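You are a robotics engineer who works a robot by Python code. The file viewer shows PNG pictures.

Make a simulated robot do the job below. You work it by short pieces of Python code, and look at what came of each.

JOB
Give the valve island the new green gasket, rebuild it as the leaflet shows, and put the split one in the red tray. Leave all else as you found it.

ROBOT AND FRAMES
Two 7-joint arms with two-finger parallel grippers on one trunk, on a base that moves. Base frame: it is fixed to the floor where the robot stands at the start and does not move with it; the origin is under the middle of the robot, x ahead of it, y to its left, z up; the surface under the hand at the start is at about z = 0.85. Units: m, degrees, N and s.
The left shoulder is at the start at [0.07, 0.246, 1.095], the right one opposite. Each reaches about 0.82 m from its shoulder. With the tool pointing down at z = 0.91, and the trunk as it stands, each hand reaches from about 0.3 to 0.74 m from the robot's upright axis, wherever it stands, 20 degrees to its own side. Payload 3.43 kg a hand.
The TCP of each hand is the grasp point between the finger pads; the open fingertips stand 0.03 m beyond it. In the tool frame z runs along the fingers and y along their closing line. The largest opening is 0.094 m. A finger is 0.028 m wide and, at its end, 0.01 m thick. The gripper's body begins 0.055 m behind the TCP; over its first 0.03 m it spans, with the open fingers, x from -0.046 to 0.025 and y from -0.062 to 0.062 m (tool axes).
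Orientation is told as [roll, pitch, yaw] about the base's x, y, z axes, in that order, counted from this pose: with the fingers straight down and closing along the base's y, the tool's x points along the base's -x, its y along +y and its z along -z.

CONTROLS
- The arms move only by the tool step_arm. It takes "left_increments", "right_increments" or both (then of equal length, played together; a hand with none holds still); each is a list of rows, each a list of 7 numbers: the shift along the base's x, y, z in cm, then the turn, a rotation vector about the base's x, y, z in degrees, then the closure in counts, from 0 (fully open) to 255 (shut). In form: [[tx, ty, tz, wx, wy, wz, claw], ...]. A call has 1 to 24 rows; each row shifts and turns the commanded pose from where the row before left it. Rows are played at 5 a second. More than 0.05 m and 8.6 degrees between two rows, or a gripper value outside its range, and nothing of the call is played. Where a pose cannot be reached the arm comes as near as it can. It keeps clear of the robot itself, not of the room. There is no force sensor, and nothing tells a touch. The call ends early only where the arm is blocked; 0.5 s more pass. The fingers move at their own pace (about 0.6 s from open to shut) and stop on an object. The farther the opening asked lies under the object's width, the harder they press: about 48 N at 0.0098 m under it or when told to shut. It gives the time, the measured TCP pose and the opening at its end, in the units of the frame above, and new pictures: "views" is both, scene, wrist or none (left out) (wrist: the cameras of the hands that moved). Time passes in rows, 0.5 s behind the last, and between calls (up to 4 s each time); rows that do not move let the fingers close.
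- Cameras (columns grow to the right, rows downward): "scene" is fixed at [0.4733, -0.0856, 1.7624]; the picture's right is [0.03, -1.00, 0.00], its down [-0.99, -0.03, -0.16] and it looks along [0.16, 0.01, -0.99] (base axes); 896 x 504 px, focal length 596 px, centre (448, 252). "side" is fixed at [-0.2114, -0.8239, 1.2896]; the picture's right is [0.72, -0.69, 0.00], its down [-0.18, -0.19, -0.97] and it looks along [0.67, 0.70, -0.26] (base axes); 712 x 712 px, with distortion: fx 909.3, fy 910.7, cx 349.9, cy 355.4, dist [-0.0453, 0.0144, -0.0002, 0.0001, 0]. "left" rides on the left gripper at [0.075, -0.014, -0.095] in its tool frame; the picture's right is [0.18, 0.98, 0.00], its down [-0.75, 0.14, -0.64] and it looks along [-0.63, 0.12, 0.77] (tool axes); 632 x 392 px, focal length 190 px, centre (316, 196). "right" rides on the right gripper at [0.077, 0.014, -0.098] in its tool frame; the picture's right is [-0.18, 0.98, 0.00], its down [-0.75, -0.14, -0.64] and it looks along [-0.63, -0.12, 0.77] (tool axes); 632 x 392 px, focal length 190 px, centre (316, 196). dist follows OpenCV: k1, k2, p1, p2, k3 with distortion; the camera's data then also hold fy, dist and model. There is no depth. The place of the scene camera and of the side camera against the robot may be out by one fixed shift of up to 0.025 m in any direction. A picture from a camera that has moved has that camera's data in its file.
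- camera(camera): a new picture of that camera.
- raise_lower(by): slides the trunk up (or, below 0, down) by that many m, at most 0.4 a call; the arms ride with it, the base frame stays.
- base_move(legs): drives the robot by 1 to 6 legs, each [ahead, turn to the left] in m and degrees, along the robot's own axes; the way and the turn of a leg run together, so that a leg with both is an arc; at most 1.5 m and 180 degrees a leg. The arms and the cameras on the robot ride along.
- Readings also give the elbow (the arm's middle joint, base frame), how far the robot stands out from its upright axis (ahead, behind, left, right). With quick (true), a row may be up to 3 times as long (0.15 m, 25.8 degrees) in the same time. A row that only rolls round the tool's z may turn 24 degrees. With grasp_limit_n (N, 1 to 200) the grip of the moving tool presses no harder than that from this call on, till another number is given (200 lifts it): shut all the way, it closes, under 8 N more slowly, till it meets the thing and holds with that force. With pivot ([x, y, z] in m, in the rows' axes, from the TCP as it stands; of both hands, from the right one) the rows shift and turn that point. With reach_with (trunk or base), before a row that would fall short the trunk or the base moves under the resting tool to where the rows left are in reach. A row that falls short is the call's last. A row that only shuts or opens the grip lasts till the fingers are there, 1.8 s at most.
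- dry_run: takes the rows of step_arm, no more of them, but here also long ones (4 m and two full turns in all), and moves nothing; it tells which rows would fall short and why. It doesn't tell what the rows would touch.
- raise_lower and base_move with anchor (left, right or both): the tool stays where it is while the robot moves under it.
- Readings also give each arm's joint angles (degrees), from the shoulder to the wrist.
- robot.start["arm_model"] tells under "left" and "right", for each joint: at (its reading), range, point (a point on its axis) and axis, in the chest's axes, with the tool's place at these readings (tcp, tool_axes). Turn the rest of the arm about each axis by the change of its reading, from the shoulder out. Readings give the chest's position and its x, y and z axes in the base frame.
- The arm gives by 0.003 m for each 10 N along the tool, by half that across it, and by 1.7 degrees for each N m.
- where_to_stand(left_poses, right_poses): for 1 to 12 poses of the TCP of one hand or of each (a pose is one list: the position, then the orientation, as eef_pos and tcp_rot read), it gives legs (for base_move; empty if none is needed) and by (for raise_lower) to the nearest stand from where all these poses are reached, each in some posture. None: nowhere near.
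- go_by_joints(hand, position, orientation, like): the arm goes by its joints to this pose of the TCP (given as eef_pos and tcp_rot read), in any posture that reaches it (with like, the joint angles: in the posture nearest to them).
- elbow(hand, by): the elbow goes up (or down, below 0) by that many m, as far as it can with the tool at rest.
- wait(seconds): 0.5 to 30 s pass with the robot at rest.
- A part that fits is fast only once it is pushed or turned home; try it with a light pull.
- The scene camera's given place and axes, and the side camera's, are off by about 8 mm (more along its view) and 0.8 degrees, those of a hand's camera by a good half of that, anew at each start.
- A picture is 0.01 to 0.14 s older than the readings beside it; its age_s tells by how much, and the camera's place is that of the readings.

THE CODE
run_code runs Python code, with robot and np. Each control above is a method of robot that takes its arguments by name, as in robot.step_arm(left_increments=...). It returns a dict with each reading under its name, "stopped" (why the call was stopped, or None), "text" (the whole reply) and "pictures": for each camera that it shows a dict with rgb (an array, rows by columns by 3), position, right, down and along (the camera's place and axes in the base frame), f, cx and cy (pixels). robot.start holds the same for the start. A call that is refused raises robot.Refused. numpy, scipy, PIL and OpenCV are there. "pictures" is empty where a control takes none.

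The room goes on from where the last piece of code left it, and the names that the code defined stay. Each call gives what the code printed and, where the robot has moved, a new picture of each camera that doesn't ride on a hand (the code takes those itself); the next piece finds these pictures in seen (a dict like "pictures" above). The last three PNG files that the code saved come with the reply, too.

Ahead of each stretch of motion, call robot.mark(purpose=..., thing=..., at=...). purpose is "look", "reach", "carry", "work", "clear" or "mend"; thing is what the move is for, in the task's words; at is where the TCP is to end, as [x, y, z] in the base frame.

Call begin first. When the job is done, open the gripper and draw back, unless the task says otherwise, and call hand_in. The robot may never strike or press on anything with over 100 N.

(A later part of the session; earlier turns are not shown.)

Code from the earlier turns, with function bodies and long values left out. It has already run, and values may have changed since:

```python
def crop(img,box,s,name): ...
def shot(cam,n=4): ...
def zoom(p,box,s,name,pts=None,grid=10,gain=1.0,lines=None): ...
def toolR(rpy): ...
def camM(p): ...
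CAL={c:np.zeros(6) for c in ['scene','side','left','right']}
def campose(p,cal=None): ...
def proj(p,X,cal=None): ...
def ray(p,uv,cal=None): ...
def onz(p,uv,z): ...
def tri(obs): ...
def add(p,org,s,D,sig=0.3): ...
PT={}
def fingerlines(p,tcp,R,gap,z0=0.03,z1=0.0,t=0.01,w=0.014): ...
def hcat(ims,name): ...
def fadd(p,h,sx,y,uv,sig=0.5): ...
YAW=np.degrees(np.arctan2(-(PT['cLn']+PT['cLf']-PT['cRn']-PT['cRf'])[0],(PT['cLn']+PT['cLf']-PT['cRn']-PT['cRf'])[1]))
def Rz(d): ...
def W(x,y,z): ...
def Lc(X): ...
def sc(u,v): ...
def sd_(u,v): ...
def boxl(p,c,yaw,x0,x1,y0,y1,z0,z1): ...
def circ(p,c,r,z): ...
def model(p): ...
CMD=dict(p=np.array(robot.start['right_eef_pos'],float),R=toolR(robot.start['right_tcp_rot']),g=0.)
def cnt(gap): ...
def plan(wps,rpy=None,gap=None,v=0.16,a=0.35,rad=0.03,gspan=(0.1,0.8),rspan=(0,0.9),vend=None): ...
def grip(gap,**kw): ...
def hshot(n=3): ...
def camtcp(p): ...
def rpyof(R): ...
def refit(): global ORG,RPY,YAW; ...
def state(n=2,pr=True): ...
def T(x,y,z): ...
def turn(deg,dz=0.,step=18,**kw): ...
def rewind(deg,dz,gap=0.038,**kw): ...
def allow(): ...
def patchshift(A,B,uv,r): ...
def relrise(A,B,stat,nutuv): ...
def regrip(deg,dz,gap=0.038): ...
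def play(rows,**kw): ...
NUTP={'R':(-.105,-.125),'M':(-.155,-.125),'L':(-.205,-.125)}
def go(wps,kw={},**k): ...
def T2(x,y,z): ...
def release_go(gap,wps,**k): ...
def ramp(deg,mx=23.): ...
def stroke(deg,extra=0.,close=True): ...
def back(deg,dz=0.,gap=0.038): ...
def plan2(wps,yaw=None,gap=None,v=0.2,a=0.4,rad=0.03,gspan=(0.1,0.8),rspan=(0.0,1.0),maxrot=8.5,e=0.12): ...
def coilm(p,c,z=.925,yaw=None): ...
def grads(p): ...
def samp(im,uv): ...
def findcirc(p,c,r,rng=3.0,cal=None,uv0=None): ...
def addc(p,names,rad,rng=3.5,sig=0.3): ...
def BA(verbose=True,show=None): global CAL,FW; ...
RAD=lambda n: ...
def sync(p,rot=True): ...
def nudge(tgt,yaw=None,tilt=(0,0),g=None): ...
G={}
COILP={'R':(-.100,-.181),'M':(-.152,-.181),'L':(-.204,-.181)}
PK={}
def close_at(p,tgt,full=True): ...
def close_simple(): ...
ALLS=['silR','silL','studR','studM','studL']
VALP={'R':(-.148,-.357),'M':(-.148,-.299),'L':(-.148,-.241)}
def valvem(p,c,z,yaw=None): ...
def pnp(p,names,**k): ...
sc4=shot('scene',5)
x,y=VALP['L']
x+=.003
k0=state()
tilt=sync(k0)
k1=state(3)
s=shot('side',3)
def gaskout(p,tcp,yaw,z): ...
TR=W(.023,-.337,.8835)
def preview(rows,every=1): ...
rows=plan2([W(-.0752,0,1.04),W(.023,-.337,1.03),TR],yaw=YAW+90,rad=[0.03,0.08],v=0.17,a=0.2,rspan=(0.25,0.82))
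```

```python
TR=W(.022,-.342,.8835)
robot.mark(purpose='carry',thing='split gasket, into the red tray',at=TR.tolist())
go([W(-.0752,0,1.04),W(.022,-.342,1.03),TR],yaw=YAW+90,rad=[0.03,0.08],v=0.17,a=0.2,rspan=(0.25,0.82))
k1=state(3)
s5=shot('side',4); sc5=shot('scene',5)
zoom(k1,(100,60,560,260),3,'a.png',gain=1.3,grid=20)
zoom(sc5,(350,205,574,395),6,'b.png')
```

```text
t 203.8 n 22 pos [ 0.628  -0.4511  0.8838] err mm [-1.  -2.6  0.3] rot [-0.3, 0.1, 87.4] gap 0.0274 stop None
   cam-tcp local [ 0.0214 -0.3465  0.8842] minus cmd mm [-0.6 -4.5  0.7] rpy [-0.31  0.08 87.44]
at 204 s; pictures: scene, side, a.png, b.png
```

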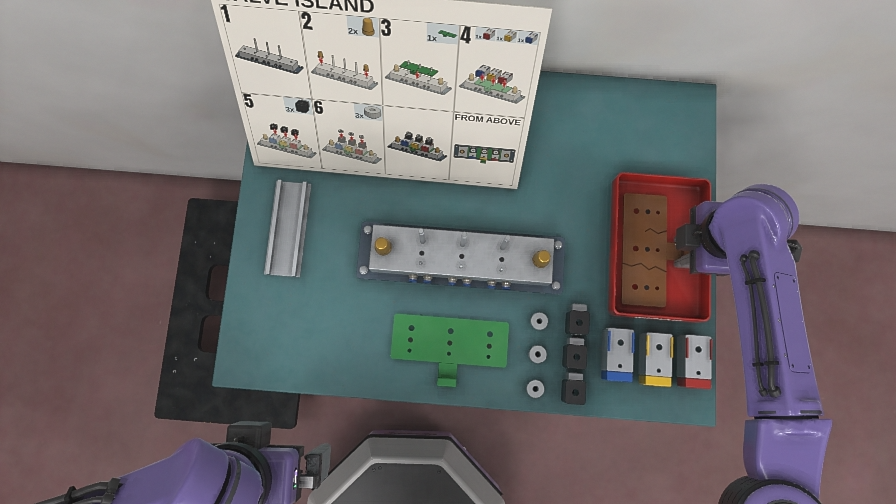

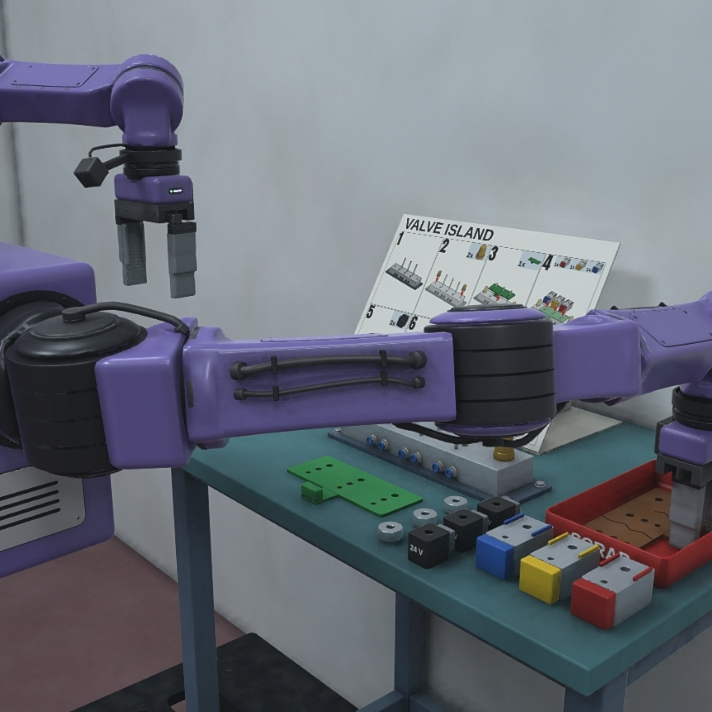

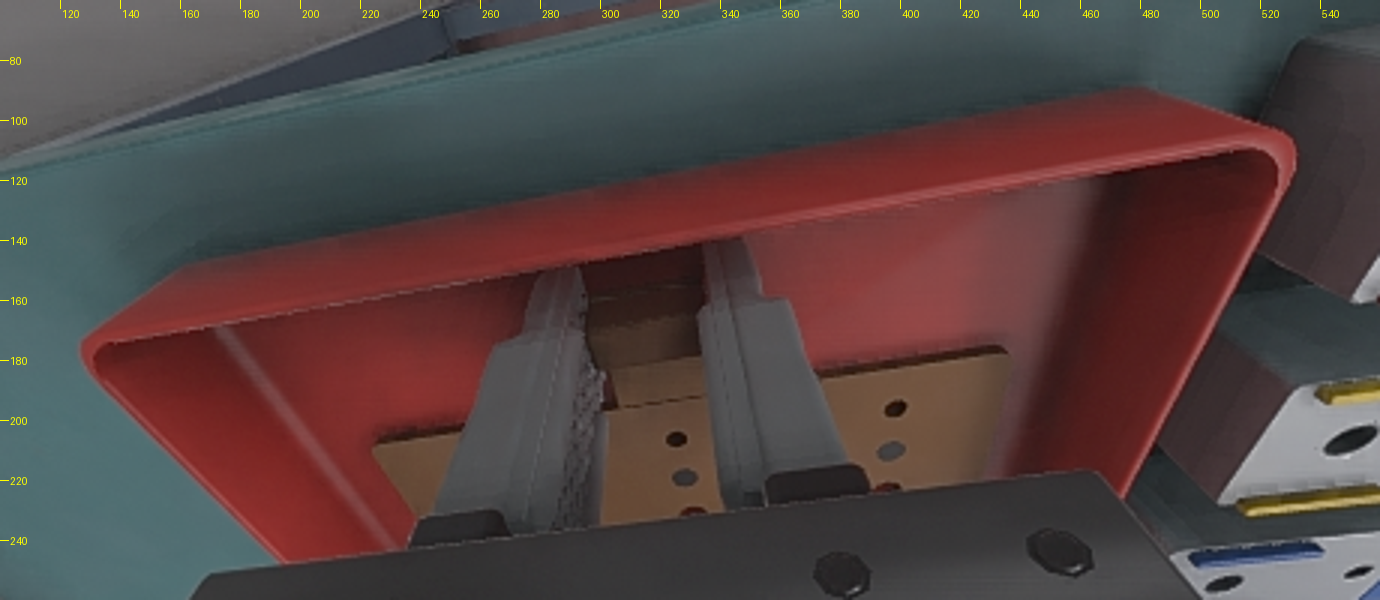

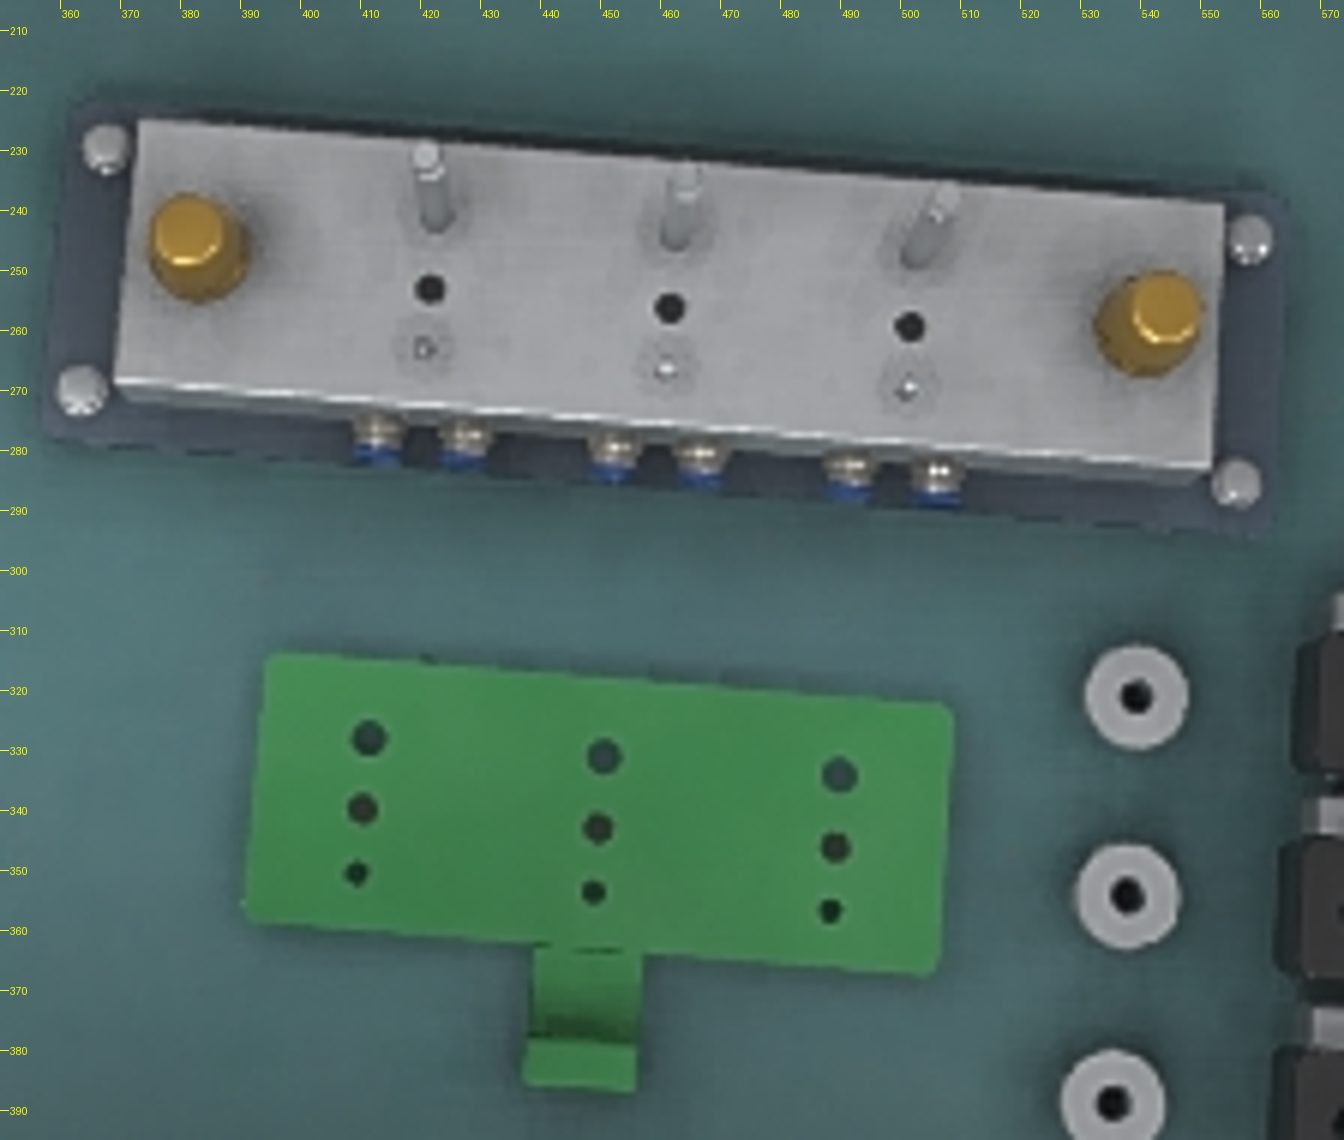

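```python
for k,uv in dict(L=(430,289),M=(670,308),R=(910,327)).items():
    c=onz(sc5,(350+uv[0]/6,205+uv[1]/6),.8869); PT['pmid'+k]=onz(sc5,findcirc(sc5,c,.0036,1.5)[0],.8869); print(k,Lc(PT['pmid'+k]))
for k in 'RML':
    c=W(*NUTP[k],.8617); PT['pnut'+k]=onz(sc5,findcirc(sc5,c,.013,3)[0],.8617); 
    c=W(*COILP[k],.877); PT['pcoil'+k]=onz(sc5,findcirc(sc5,c,.0046,2)[0],.877)
    c=Lc(PK['v'+k]['t']); c=W(c[0]+.017,c[1],.8815); PT['pval'+k]=onz(sc5,findcirc(sc5,c,.0046,3)[0],.8815)
    c=PT['pval'+k]+Rz(YAW)@[-.034,0,0]; PT['pdot'+k]=onz(sc5,findcirc(sc5,c,.003,2)[0],.8815)
    print(k,Lc(PT['pnut'+k]),Lc(PT['pcoil'+k]),Lc(PT['pval'+k]),Lc(PT['pdot'+k]))
zoom(sc5,(520,295,725,410),7,'b.png',pts=proj(sc5,[PT[a+k] for a in('pnut','pcoil','pval','pdot') for k in 'RML']),gain=1.4)
GT=W(-.2043,.0077,.884)
play([[0,0,-.25,0,0,0,255.]])
robot.mark(purpose='reach',thing='new green gasket, by its tab',at=W(-.2043,.0077,.880).tolist())
release_go(0.044,[W(.022,-.342,.965),W(-.2043,.0077,.965),GT],yaw=YAW+180-0.2,rad=[0.035,0.04],rspan=(0.17,0.87))
k0=state(3); allow()
pnp(k0,[a+k for a in('big','mid','sm') for k in 'LMR'])
zoom(k0,(100,0,560,240),3,'a.png',gain=1.2,grid=20,pts=list(k0['U'].values()))
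```

```text
L [-0.018   0.0601  0.8869]
M [-0.0181  0.0001  0.8869]
R [-0.0179 -0.0599  0.8869]
R [-0.1033 -0.1251  0.8617] [-0.1021 -0.1821  0.877 ] [-0.1278 -0.3577  0.8815] [-0.1618 -0.3579  0.8815]
M [-0.153  -0.1255  0.8617] [-0.1526 -0.1801  0.877 ] [-0.1289 -0.2999  0.8815] [-0.163  -0.2999  0.8815]
L [-0.2039 -0.1245  0.8617] [-0.2039 -0.1806  0.877 ] [-0.1268 -0.243   0.8815] [-0.1608 -0.243   0.8815]
t 204.3 n 1 pos [ 0.6279 -0.4511  0.8837] err mm [-1.1 -2.6  2.7] rot [-0.3, 0.0, 87.4] gap 0.0273 stop None
t 208.9 n 19 pos [ 0.4177 -0.0909  0.8844] err mm [-2.6 -2.9  0.4] rot [0.1, 0.0, 176.9] gap 0.0445 stop None
   cam-tcp local [-0.2069  0.0047  0.8839] minus cmd mm [-2.6 -3.  -0.1] rpy [ -0.15  -0.03 177.1 ]
['right_joint angles: [93.8, 39.4, 82.8, 116.2, -57.9, -101.7, -68.8]', 'right_elbow: [0.3123, -0.4078, 1.1094]', "right joints allow a turn about the tool's z of: [320.0, -130.0]"]
   pnp {'bigL': (0.0, -0.1), 'bigM': (0.1, 0.4), 'midL': (0.0, -0.2), 'midM': (0.1, -0.3), 'midR': (0.0, -0.1), 'smL': (-0.3, 0.2), 'smM': (-0.1, 0.1), 'smR': (-0.0, -0.0)}
   true tcp local [-0.2053  0.0049  0.8848] rpy [ -0.2    0.   177.06] minus cmd mm [-1.  -2.8  0.8]
at 209 s; pictures: scene, side, b.png, a.png
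```

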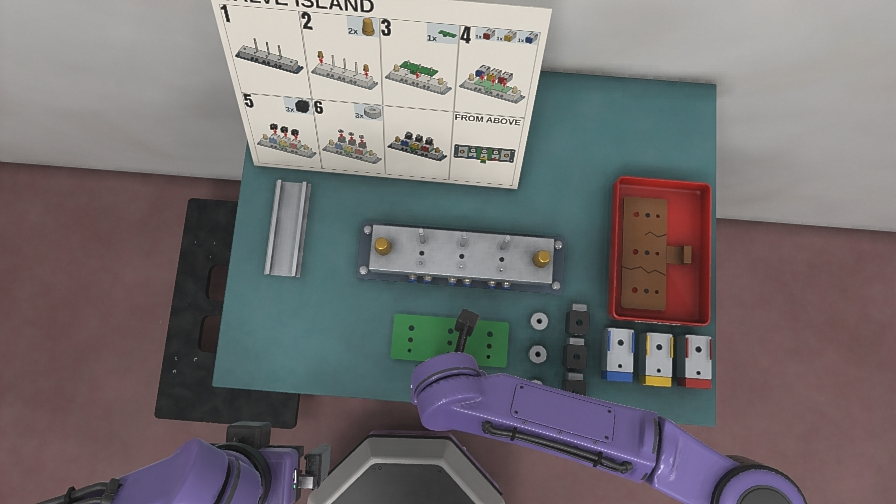

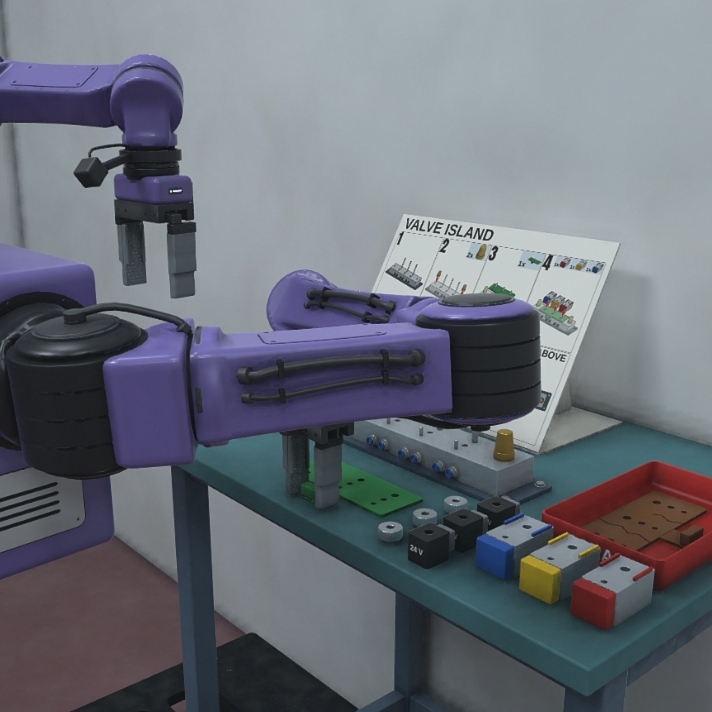

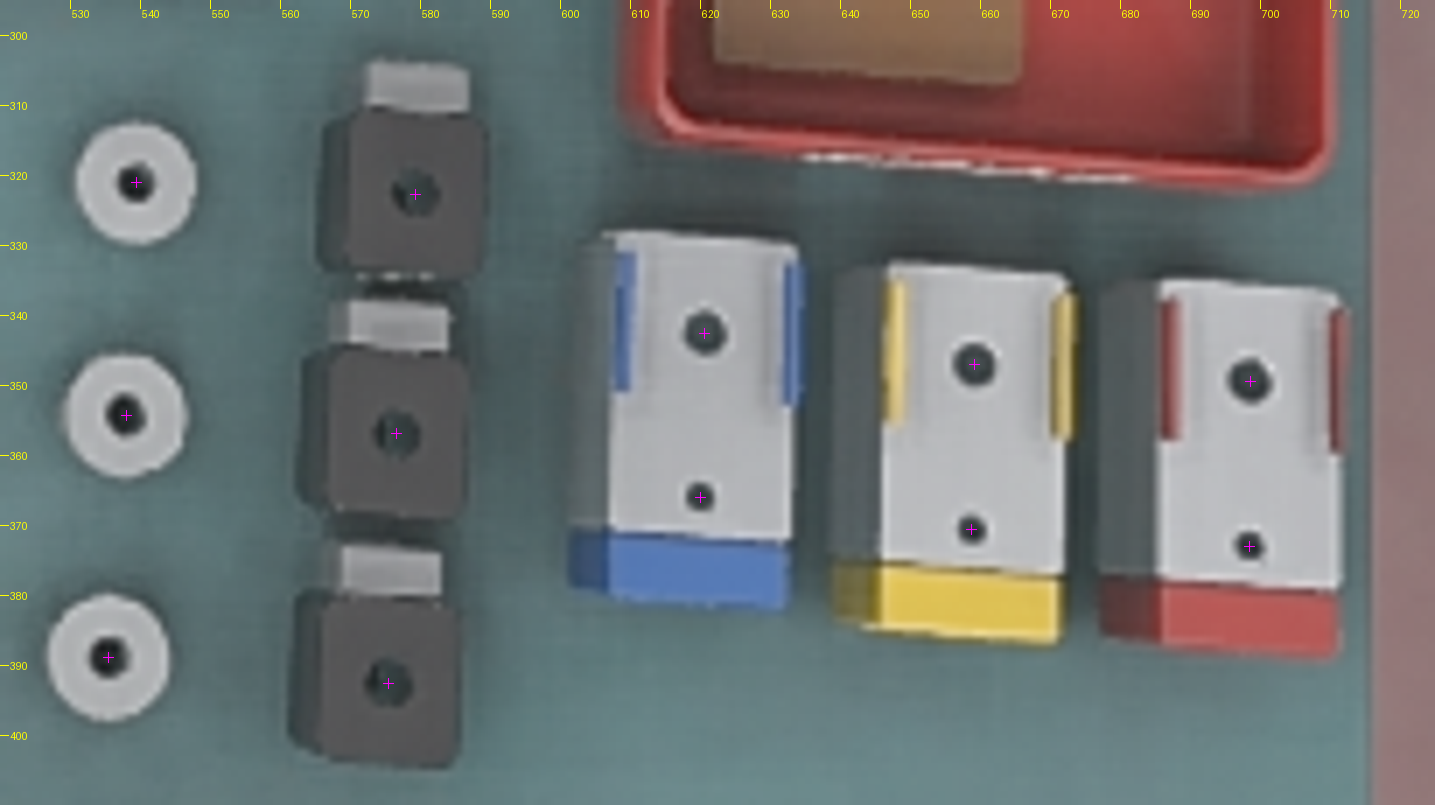

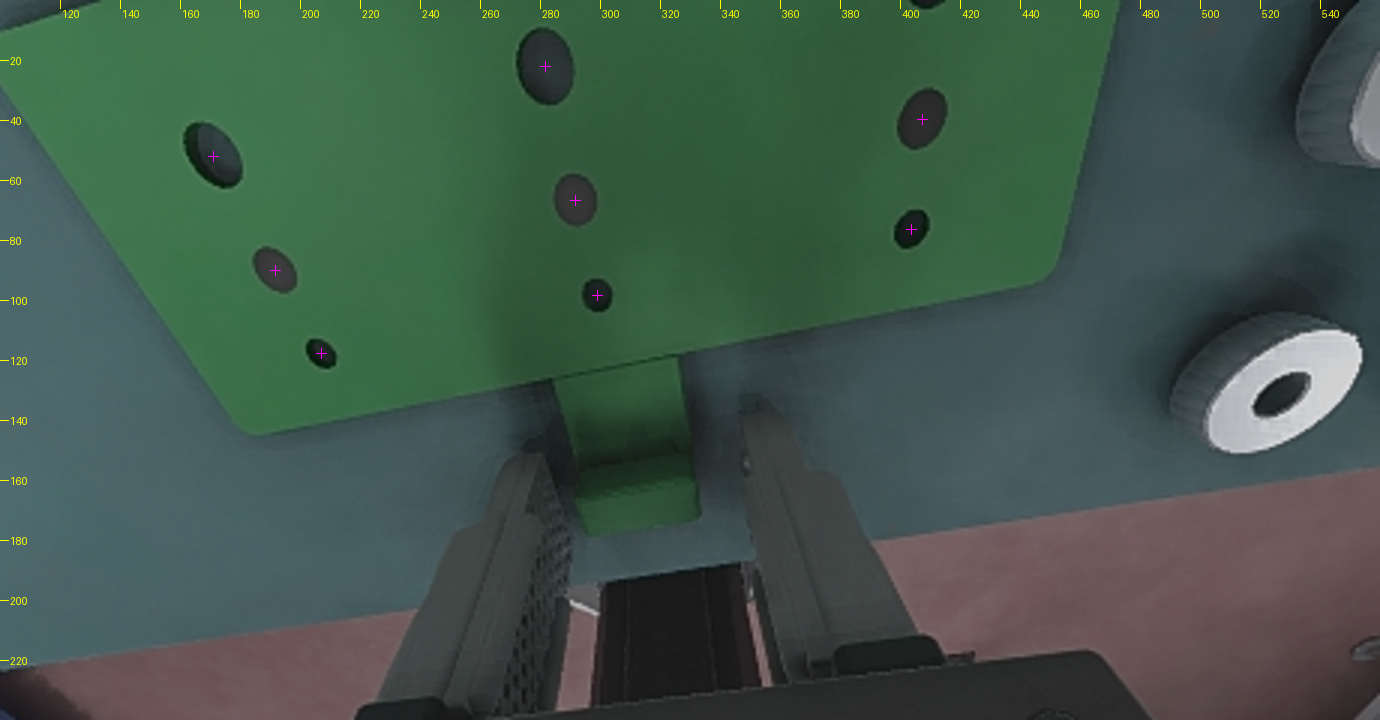

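```python
sc6=shot('scene',3)
hcat([zoom(x,(520,160,730,410),3.3,None,grid=20) for x in (sc5,sc6)],'b.png')
tilt=sync(k0); print(tilt,CMD['yaw'])
play([nudge(W(-.2005,.0077,.8806),yaw=YAW+180,g=CMD['g']),[0,0,0,0,0,0,CMD['g']]])
k0=state(3); pnp(k0,[a+k for a in('big','mid','sm') for k in 'LMR'])
close_simple()
G['gN']=state(3); pnp(G['gN'],[a+k for a in('big','mid','sm') for k in 'LMR'])
zoom(G['gN'],(100,0,560,240),3,'a.png',gain=1.2,grid=20,pts=list(G['gN']['U'].values()))
```

```text
[ 0.0013 -0.0544] 176.98498999968368
t 209.6 n 2 pos [ 0.425  -0.0881  0.8793] err mm [ 0.9  0.  -1.3] rot [0.1, -0.1, 176.9] gap 0.0445 stop None
   cam-tcp local [-0.2001  0.0071  0.8802] minus cmd mm [ 0.4 -0.6 -0.4] rpy [ -0.15  -0.08 177.01]
   pnp {'bigL': (0.1, 0.2), 'bigM': (0.3, -0.0), 'midL': (0.1, -0.1), 'midM': (-0.1, -0.1), 'midR': (0.1, -0.1), 'smL': (-0.3, 0.1), 'smM': (-0.1, 0.0), 'smR': (-0.1, -0.0)}
   true tcp local [-0.1996  0.0075  0.8802] rpy [ -0.2   -0.07 177.03] minus cmd mm [ 0.9 -0.2 -0.4]
t 210.3 n 1 pos [ 0.4249 -0.0882  0.8794] err mm [ 0.8 -0.1 -1.2] rot [0.1, -0.1, 176.9] gap 0.0275 stop None
   cam-tcp local [-0.2002  0.007   0.8804] minus cmd mm [ 0.3 -0.7 -0.2] rpy [ -0.15  -0.05 177.01]
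   pnp {'bigL': (0.3, 0.2), 'bigM': (0.1, -0.2), 'midL': (-0.1, -0.2), 'midM': (-0.1, -0.2), 'midR': (-0.1, 0.0), 'smL': (-0.2, 0.5), 'smM': (0.0, 0.1), 'smR': (-0.0, -0.0)}
   true tcp local [-0.1998  0.0072  0.8803] rpy [ -0.19  -0.06 177.07] minus cmd mm [ 0.7 -0.5 -0.3]
at 210 s; pictures: scene, side, b.png, a.png
```

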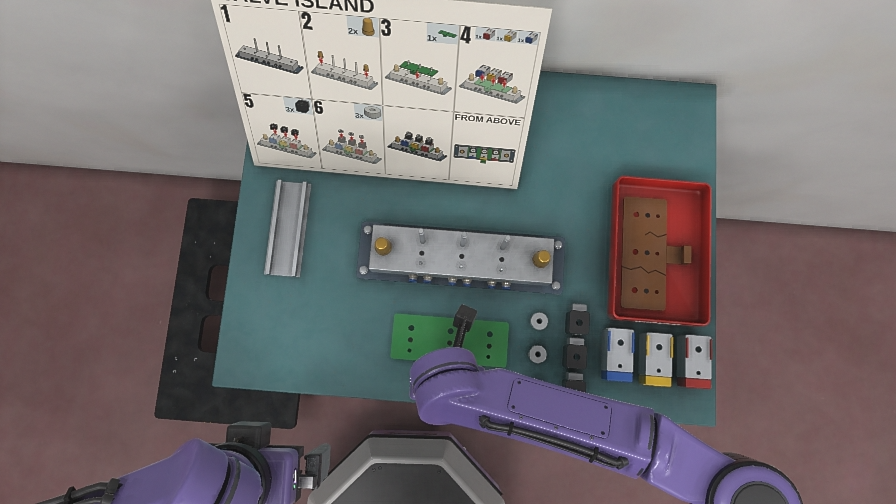

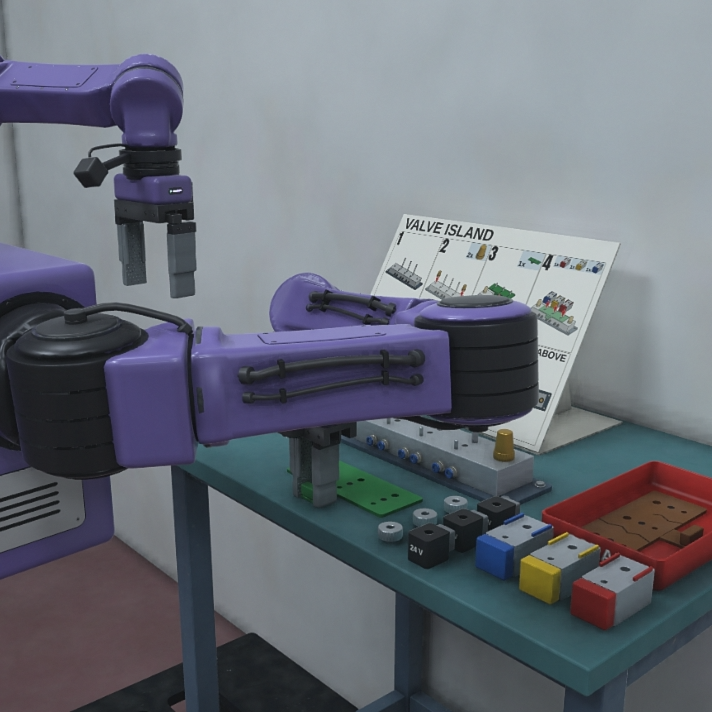

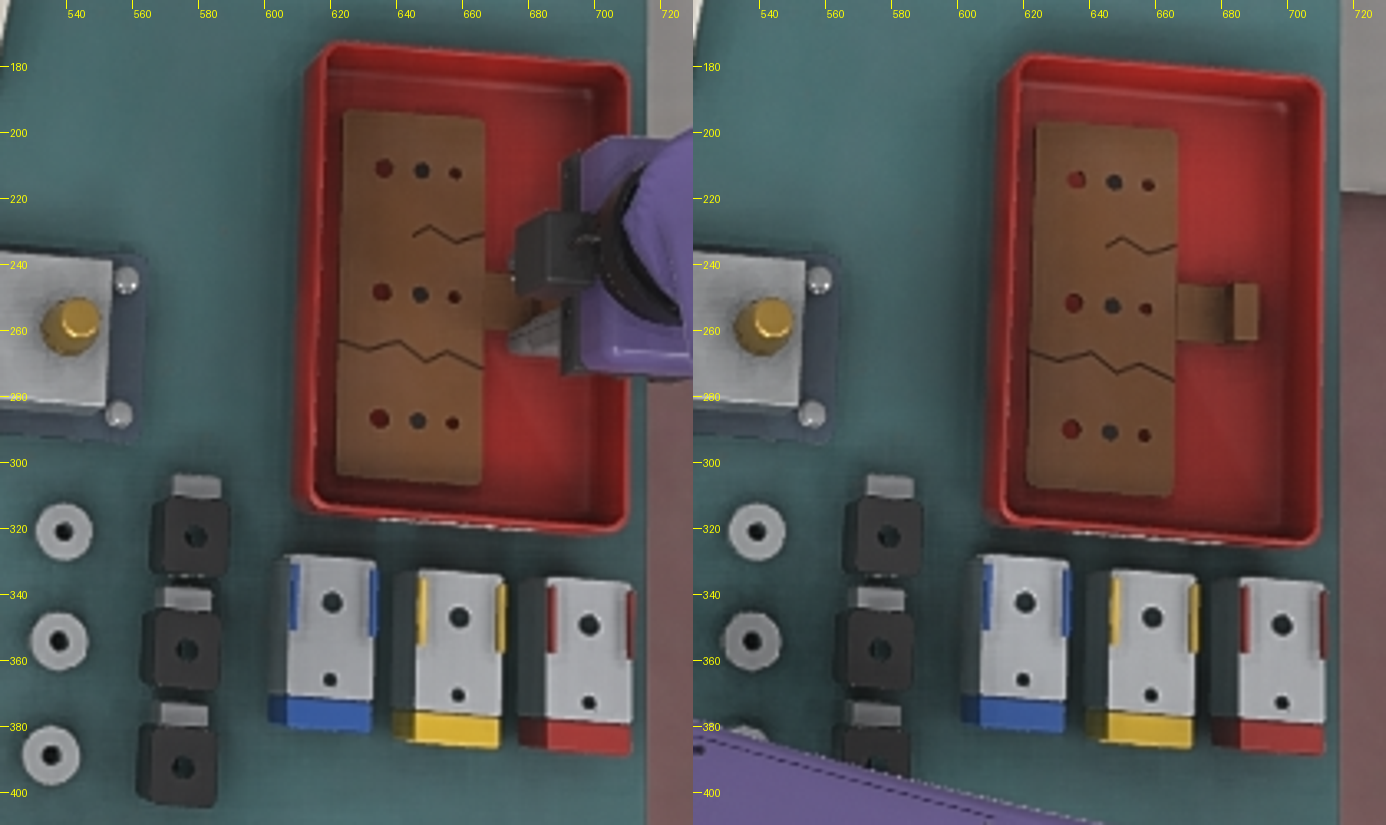

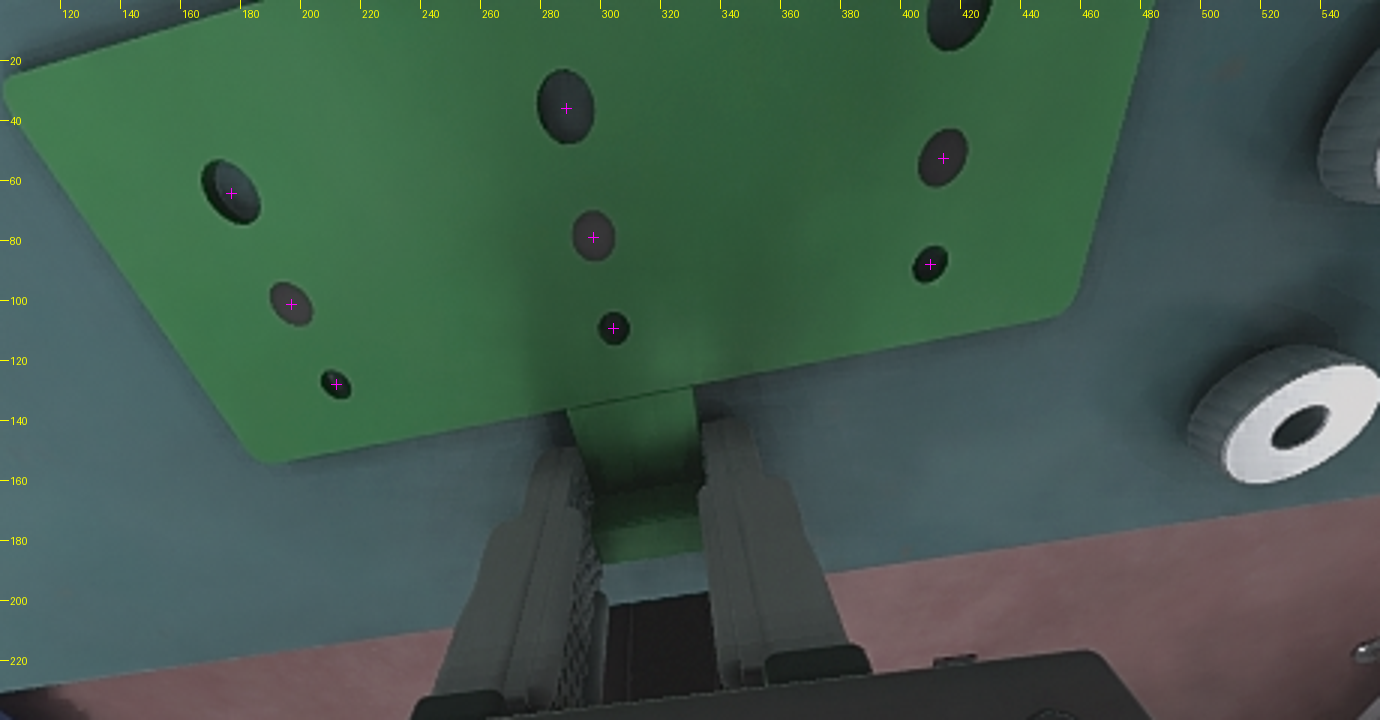

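```python
GH=['bigL','bigM','bigR','midL','midM','midR','smL','smM','smR']
robot.mark(purpose='carry',thing='new green gasket, onto the studs',at=W(-.0715,-.0005,.920).tolist())
go([W(-.2005,.0077,1.03),W(-.0720,0,1.03),W(-.0720,0,1.005)],rad=[0.08,0.02],v=0.14,a=0.22)
h=state(4)
s=shot('side',3); scx=shot('scene',3)
zoom(h,(0,0,632,240),2.3,'a.png',gain=1.2,grid=20,pts=proj(h,[PT[n] for n in PT if n[:4] in('stud','pnut','pcoi','pval','pdot') or n[0] in 'c' or n[:3]=='sil' or n in('bRn','bLn')]))
hcat([zoom(h,(u-22,max(v-22,0),u+22,v+22),10,None,gain=1.3,pts=proj(h,[PT['stud'+k] for k in 'LMR'])) for u,v in((177,64),(288,36),(419,10))],'b.png')
```

```text
t 213.3 n 13 pos [ 0.5529 -0.1006  1.0051] err mm [0.8 1.6 0.1] rot [0.1, -0.1, 176.9] gap 0.0274 stop None
   cam-tcp local [-0.072  -0.0004  1.0043] minus cmd mm [ 0.  -0.4 -0.7] rpy [ -0.2   -0.16 177.01]
at 213 s; pictures: scene, side, a.png, b.png
```

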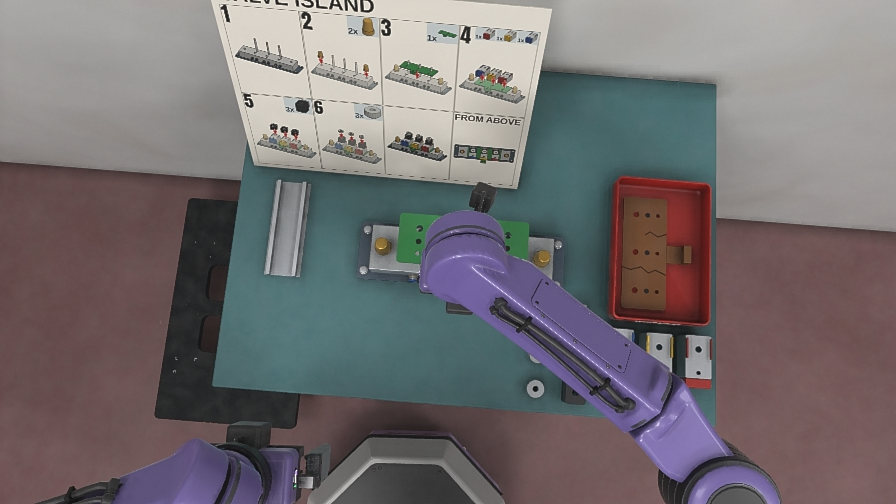

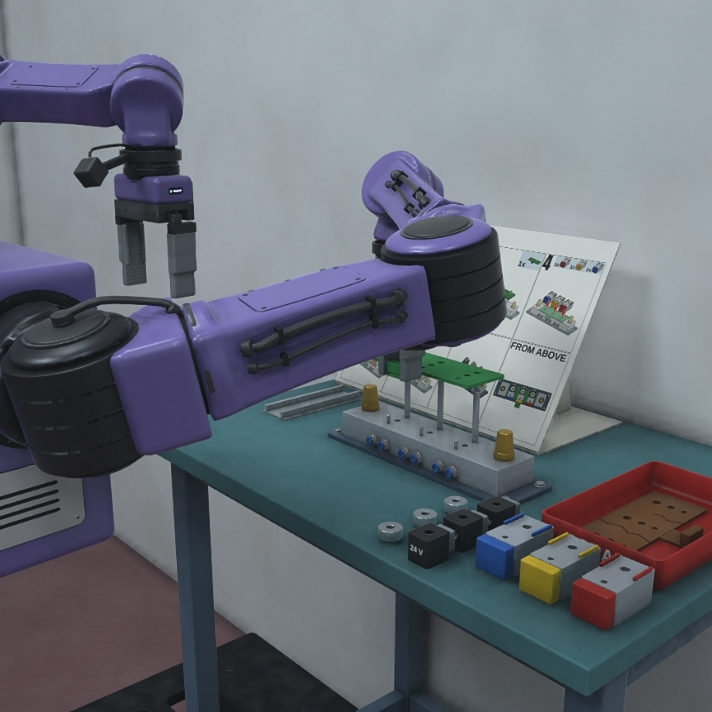

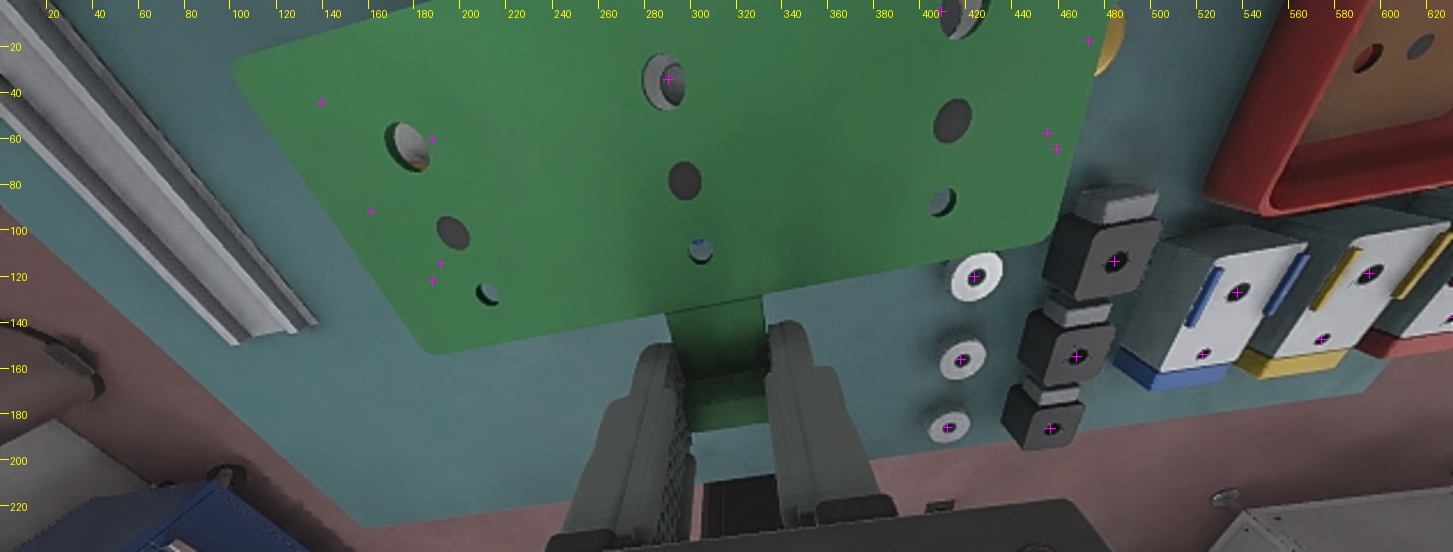

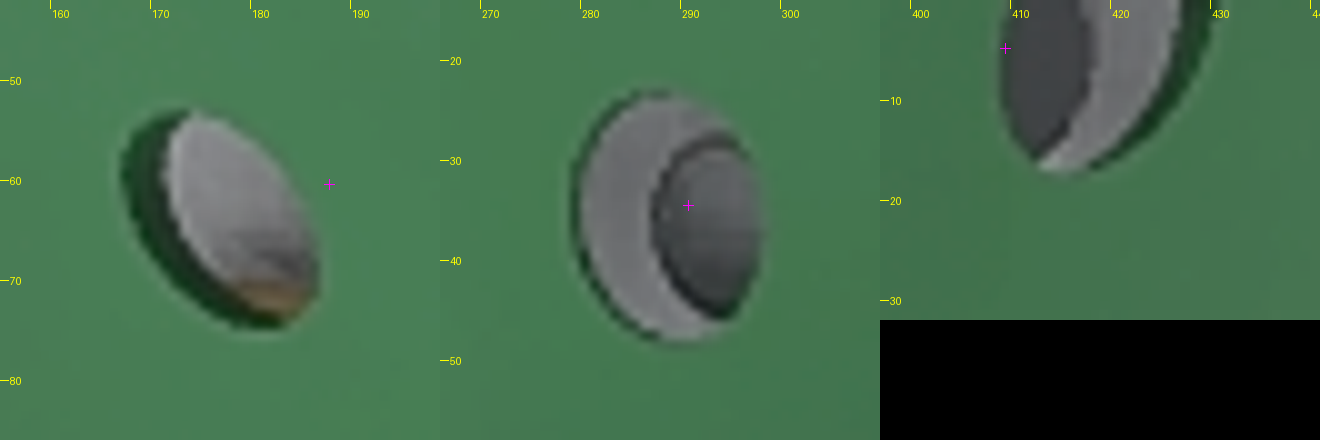

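```python
RAD=lambda n: .013 if 'pnut' in n else .0046 if n[:4] in('pcoi','pval') else .0085 if 'sil' in n else .0046 if 'big' in n else .0036 if 'mid' in n else .0046 if 'nut' in n else .0032 if 'stud' in n else .003
PARK=[a+k for a in('pnut','pcoil','pval','pdot') for k in 'RML']
pnp(h,PARK)
pnp(h,PARK,manual=dict(studM=(294.3,36.6)))
def gaskpose(p):
    # gasket features found in p, set on the plane that they had in the tool when gripped
    g=G['gN']; out={}
    for n in g['U']:
        uv=findcirc(g|{'rgb':p['rgb'],'_g':grads(p)},PT[n],RAD(n),2.0,uv0=g['U'][n])[0]
        out[n]=uv
    return out
gp=gaskpose(h); print({n:(gp[n]-G['gN']['U'][n]).round(1) for n in gp})
def inhand(n,p,g='gN'): 
    q=G[g]; return p['tt']+p['Rt']@(q['Rt'].T@(PT[n]-q['tt']))
for n in('bigL','bigM','bigR'): print(n,Lc(inhand(n,h)))
cal={'right':CAL['right']+h['d']}
def circ2(p,c,r,cal):
    a=np.linspace(0,2*np.pi,33); return [proj(p,np.array(c)+np.c_[r*np.cos(a),r*np.sin(a),0*a],cal)]
Ls=sum([circ2(h,PT['stud'+k]-[0,0,.001],.004,cal)+circ2(h,inhand('big'+k,h),.0046,cal) for k in 'LMR'],[])
hcat([zoom(h,(u-22,max(v-22,0),u+22,v+22),10,None,gain=1.3,lines=Ls) for u,v in((177,64),(288,36),(419,10))],'b.png')
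for n in('bigL','midL','bigR','midR'):
    X=inhand(n,h); uv=findcirc(scx,X,RAD(n),2)[0]; print(n,'scene',Lc(onz(scx,uv,X[2])),'hand',Lc(X))
zoom(scx,(390,205,540,275),9,'a.png',pts=proj(scx,[inhand(n,h) for n in GH]))
```

```text
pnp {'pnutR': (-0.2, -0.2), 'pnutM': (0.1, -0.1), 'pnutL': (0.1, 0.1), 'pcoilR': (-0.2, -0.1), 'pcoilM': (-0.2, -0.1), 'pcoilL': (-0.0, -0.1), 'pvalM': (0.2, -0.1), 'pvalL': (0.2, 0.1), 'pdotM': (-0.1, 0.3), 'pdotL': (-0.1, 0.3)}
   true tcp local [-0.071   0.0012  1.0044] rpy [ -0.13  -0.1  176.94] minus cmd mm [ 1.   1.2 -0.6]
   pnp {'pnutR': (-0.2, -0.2), 'pnutM': (0.1, -0.1), 'pnutL': (0.1, 0.1), 'pcoilR': (-0.2, -0.0), 'pcoilM': (-0.2, -0.1), 'pcoilL': (0.0, -0.1), 'pvalM': (0.2, -0.1), 'pvalL': (0.2, 0.1), 'pdotM': (-0.1, 0.2), 'pdotL': (-0.1, 0.3), 'studM': (-0.0, -0.0)}
   true tcp local [-0.0708  0.0013  1.0044] rpy [ -0.13  -0.12 176.92] minus cmd mm [ 1.2  1.3 -0.6]
{'bigL': array([0.2, 0. ]), 'bigM': array([ 0.7, -0.1]), 'midL': array([ 0. , -0.1]), 'midM': array([0., 0.]), 'midR': array([-0.2,  0.1]), 'smL': array([0.1, 0.2]), 'smM': array([ 0.2, -1. ]), 'smR': array([-0.2, -0.1])}
bigL [0.0005 0.0614 0.9762]
bigM [0.0006 0.0015 0.9762]
bigR [ 0.0004 -0.0586  0.9762]
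bigL scene [0.0007 0.0613 0.9762] hand [0.0005 0.0614 0.9762]
midL scene [-0.0172  0.061   0.9762] hand [-0.0174  0.0615  0.9762]
bigR scene [ 0.0007 -0.0584  0.9762] hand [ 0.0004 -0.0586  0.9762]
midR scene [-0.0175 -0.0596  0.9764] hand [-0.0175 -0.0585  0.9764]
at 213 s; pictures: b.png, a.png
```

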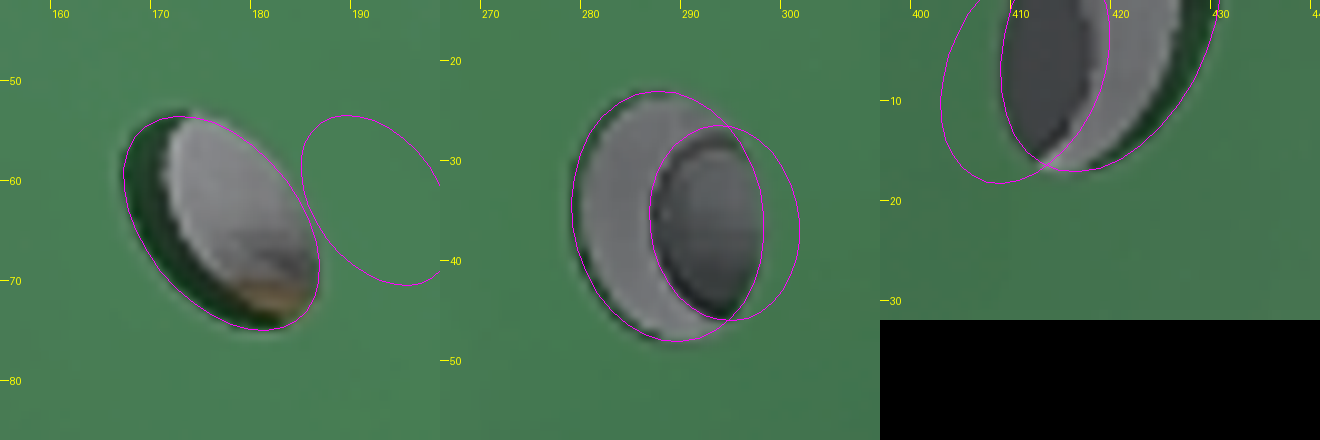

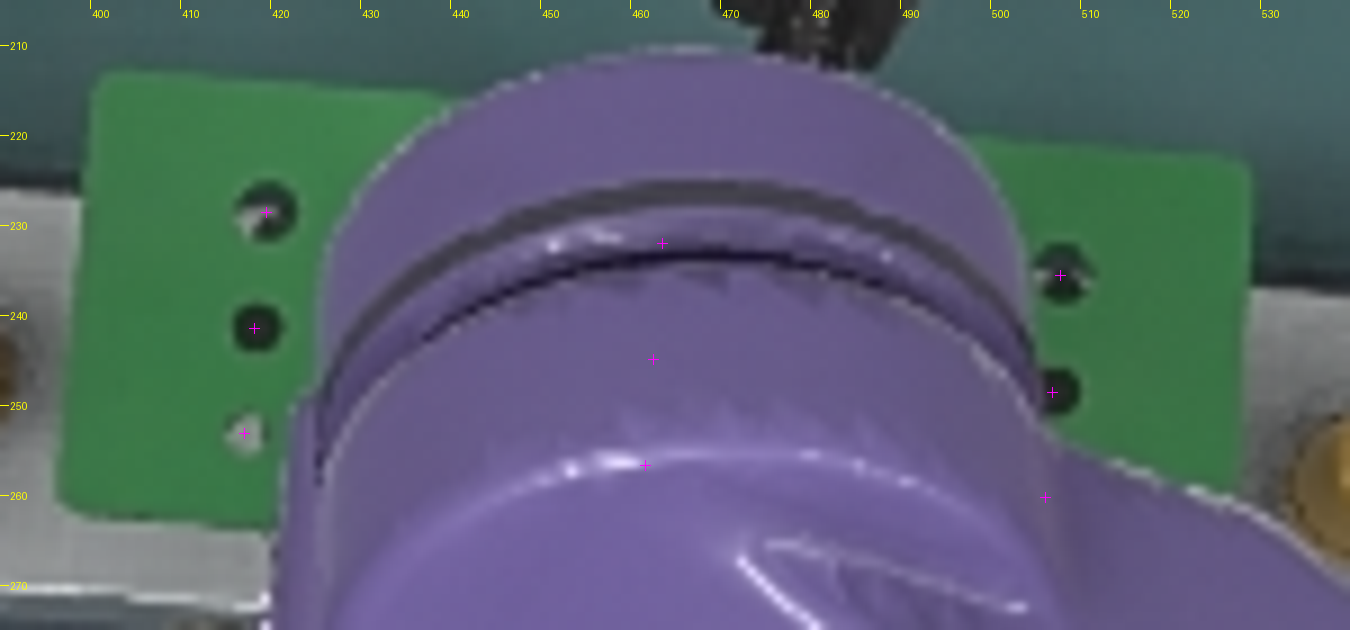

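```python
def shift(dx,dy,dz,dyaw=0.,n=1,tilt=(0,0)):
    d=Rz(YAW)@np.array([dx,dy,dz])*100/n
    return [[*map(float,d),float(tilt[0]/n),float(tilt[1]/n),float(dyaw/n),CMD['g']] for i in range(n)]
play(shift(-.0006,-.0014,-.0055,n=2))
h=state(4); scx=shot('scene',3)
pnp(h,PARK)
def gcheck(h):
    for n in('bigL','bigM','bigR'): print(n,Lc(inhand(n,h)))
    for n in('bigL','midL','bigR'):
        X=inhand(n,h); uv=findcirc(scx,X,RAD(n),2)[0]; print(n,'scene',Lc(onz(scx,uv,X[2])))
    cal={'right':CAL['right']+h['d']}
    Ls=sum([circ2(h,PT['stud'+k]-[0,0,.001],.004,cal)+circ2(h,inhand('big'+k,h),.0046,cal) for k in 'LMR'],[])
    hcat([zoom(h,(u-22,max(v-22,0),u+22,v+22),10,None,gain=1.3,lines=Ls) for u,v in((177,64),(288,36),(419,10))],'b.png')
gcheck(h)
```

```text
t 214.2 n 2 pos [ 0.5523 -0.103   0.9992] err mm [ 0.9  0.6 -0.3] rot [0.0, -0.3, 176.9] gap 0.0274 stop None
   cam-tcp local [-0.0714 -0.0007  0.9975] minus cmd mm [ 1.2  0.7 -2. ] rpy [ -0.21  -0.18 176.96]
   pnp {'pnutR': (-0.1, -0.1), 'pnutM': (0.1, -0.1), 'pnutL': (0.1, 0.1), 'pcoilR': (-0.0, -0.0), 'pcoilM': (-0.3, 0.1), 'pcoilL': (-0.0, -0.2), 'pvalM': (0.1, -0.1), 'pvalL': (0.1, 0.1), 'pdotM': (-0.2, 0.2), 'pdotL': (0.3, 0.0)}
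   true tcp local [-0.0714 -0.0009  0.9978] rpy [ -0.1   -0.2  176.88] minus cmd mm [ 1.2  0.5 -1.7]
bigL [-0.      0.0592  0.9694]
bigM [-0.     -0.0008  0.9695]
bigR [-0.0002 -0.0608  0.9695]
bigL scene [-0.      0.0593  0.9694]
midL scene [-0.0179  0.0593  0.9695]
bigR scene [ 0.0003 -0.0605  0.9695]
at 214 s; pictures: scene, side, b.png
```

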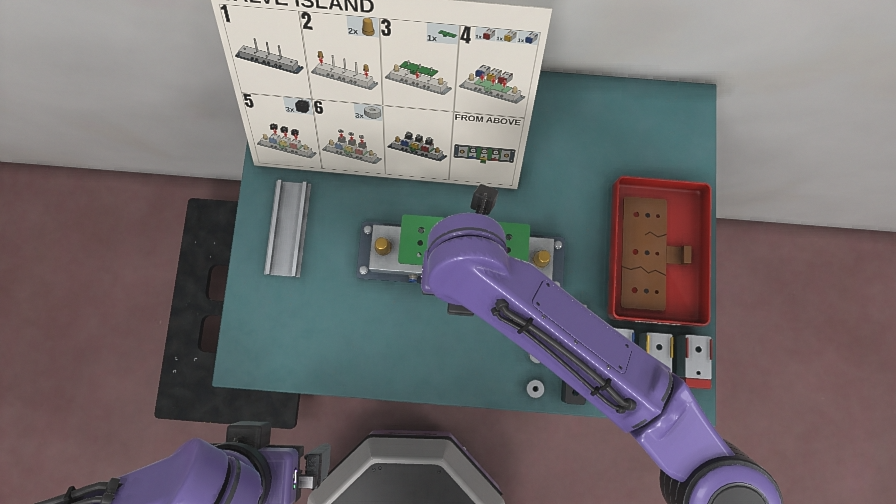

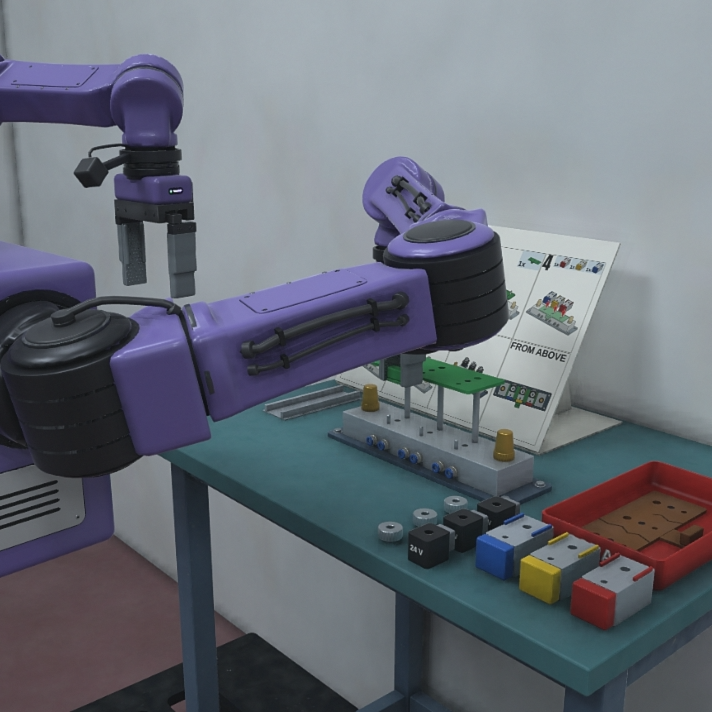

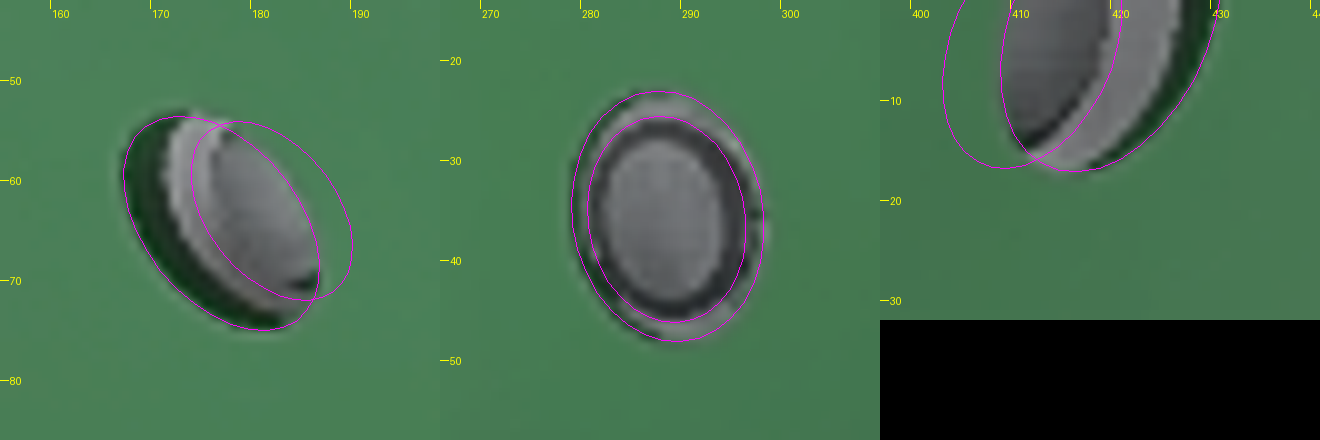

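```python
play(shift(0,.0005,-.001)+shift(0,0,-.003)+shift(0,0,-.008,n=2))
h=state(4); scx=shot('scene',3)
pnp(h,PARK); gcheck(h)
gp=gaskpose(h); print({n:(gp[n]-G['gN']['U'][n]).round(1) for n in gp})
s=shot('side',3); zoom(s,(350,350,520,470),8,'a.png',gain=1.3)
```

```text
t 215.3 n 4 pos [ 0.5522 -0.1018  0.9867] err mm [ 0.8  1.3 -0.8] rot [0.0, -0.2, 176.9] gap 0.0274 stop None
   cam-tcp local [-0.0721  0.001   0.9869] minus cmd mm [ 0.5  1.9 -0.6] rpy [ -0.24  -0.17 176.97]
   pnp {'pnutR': (-0.1, -0.1), 'pnutM': (0.1, -0.1), 'pnutL': (0.3, -0.1), 'pcoilR': (-0.2, 0.0), 'pcoilM': (-0.1, -0.2), 'pcoilL': (-0.1, -0.2), 'pvalM': (-0.1, 0.1), 'pvalL': (0.2, 0.1), 'pdotM': (0.1, 0.1), 'pdotL': (0.1, 0.2)}
   true tcp local [-0.0717  0.      0.9866] rpy [ -0.1   -0.12 176.98] minus cmd mm [ 0.9  0.9 -0.9]
bigL [-0.0004  0.0603  0.9582]
bigM [-0.0003  0.0003  0.9584]
bigR [-0.0004 -0.0597  0.9584]
bigL scene [0.0004 0.0599 0.9582]
midL scene [-0.018   0.06    0.9583]
bigR scene [ 0.0007 -0.0608  0.9584]
{'bigL': array([-2.5,  1.4]), 'bigM': array([ 0. , -0.4]), 'midL': array([ 0. , -0.1]), 'midM': array([ 0. , -0.1]), 'midR': array([-0.2,  0.1]), 'smL': array([0. , 0.2]), 'smM': array([ 0. , -1.1]), 'smR': array([-0.2, -0.1])}
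at 215 s; pictures: scene, side, b.png, a.png
```

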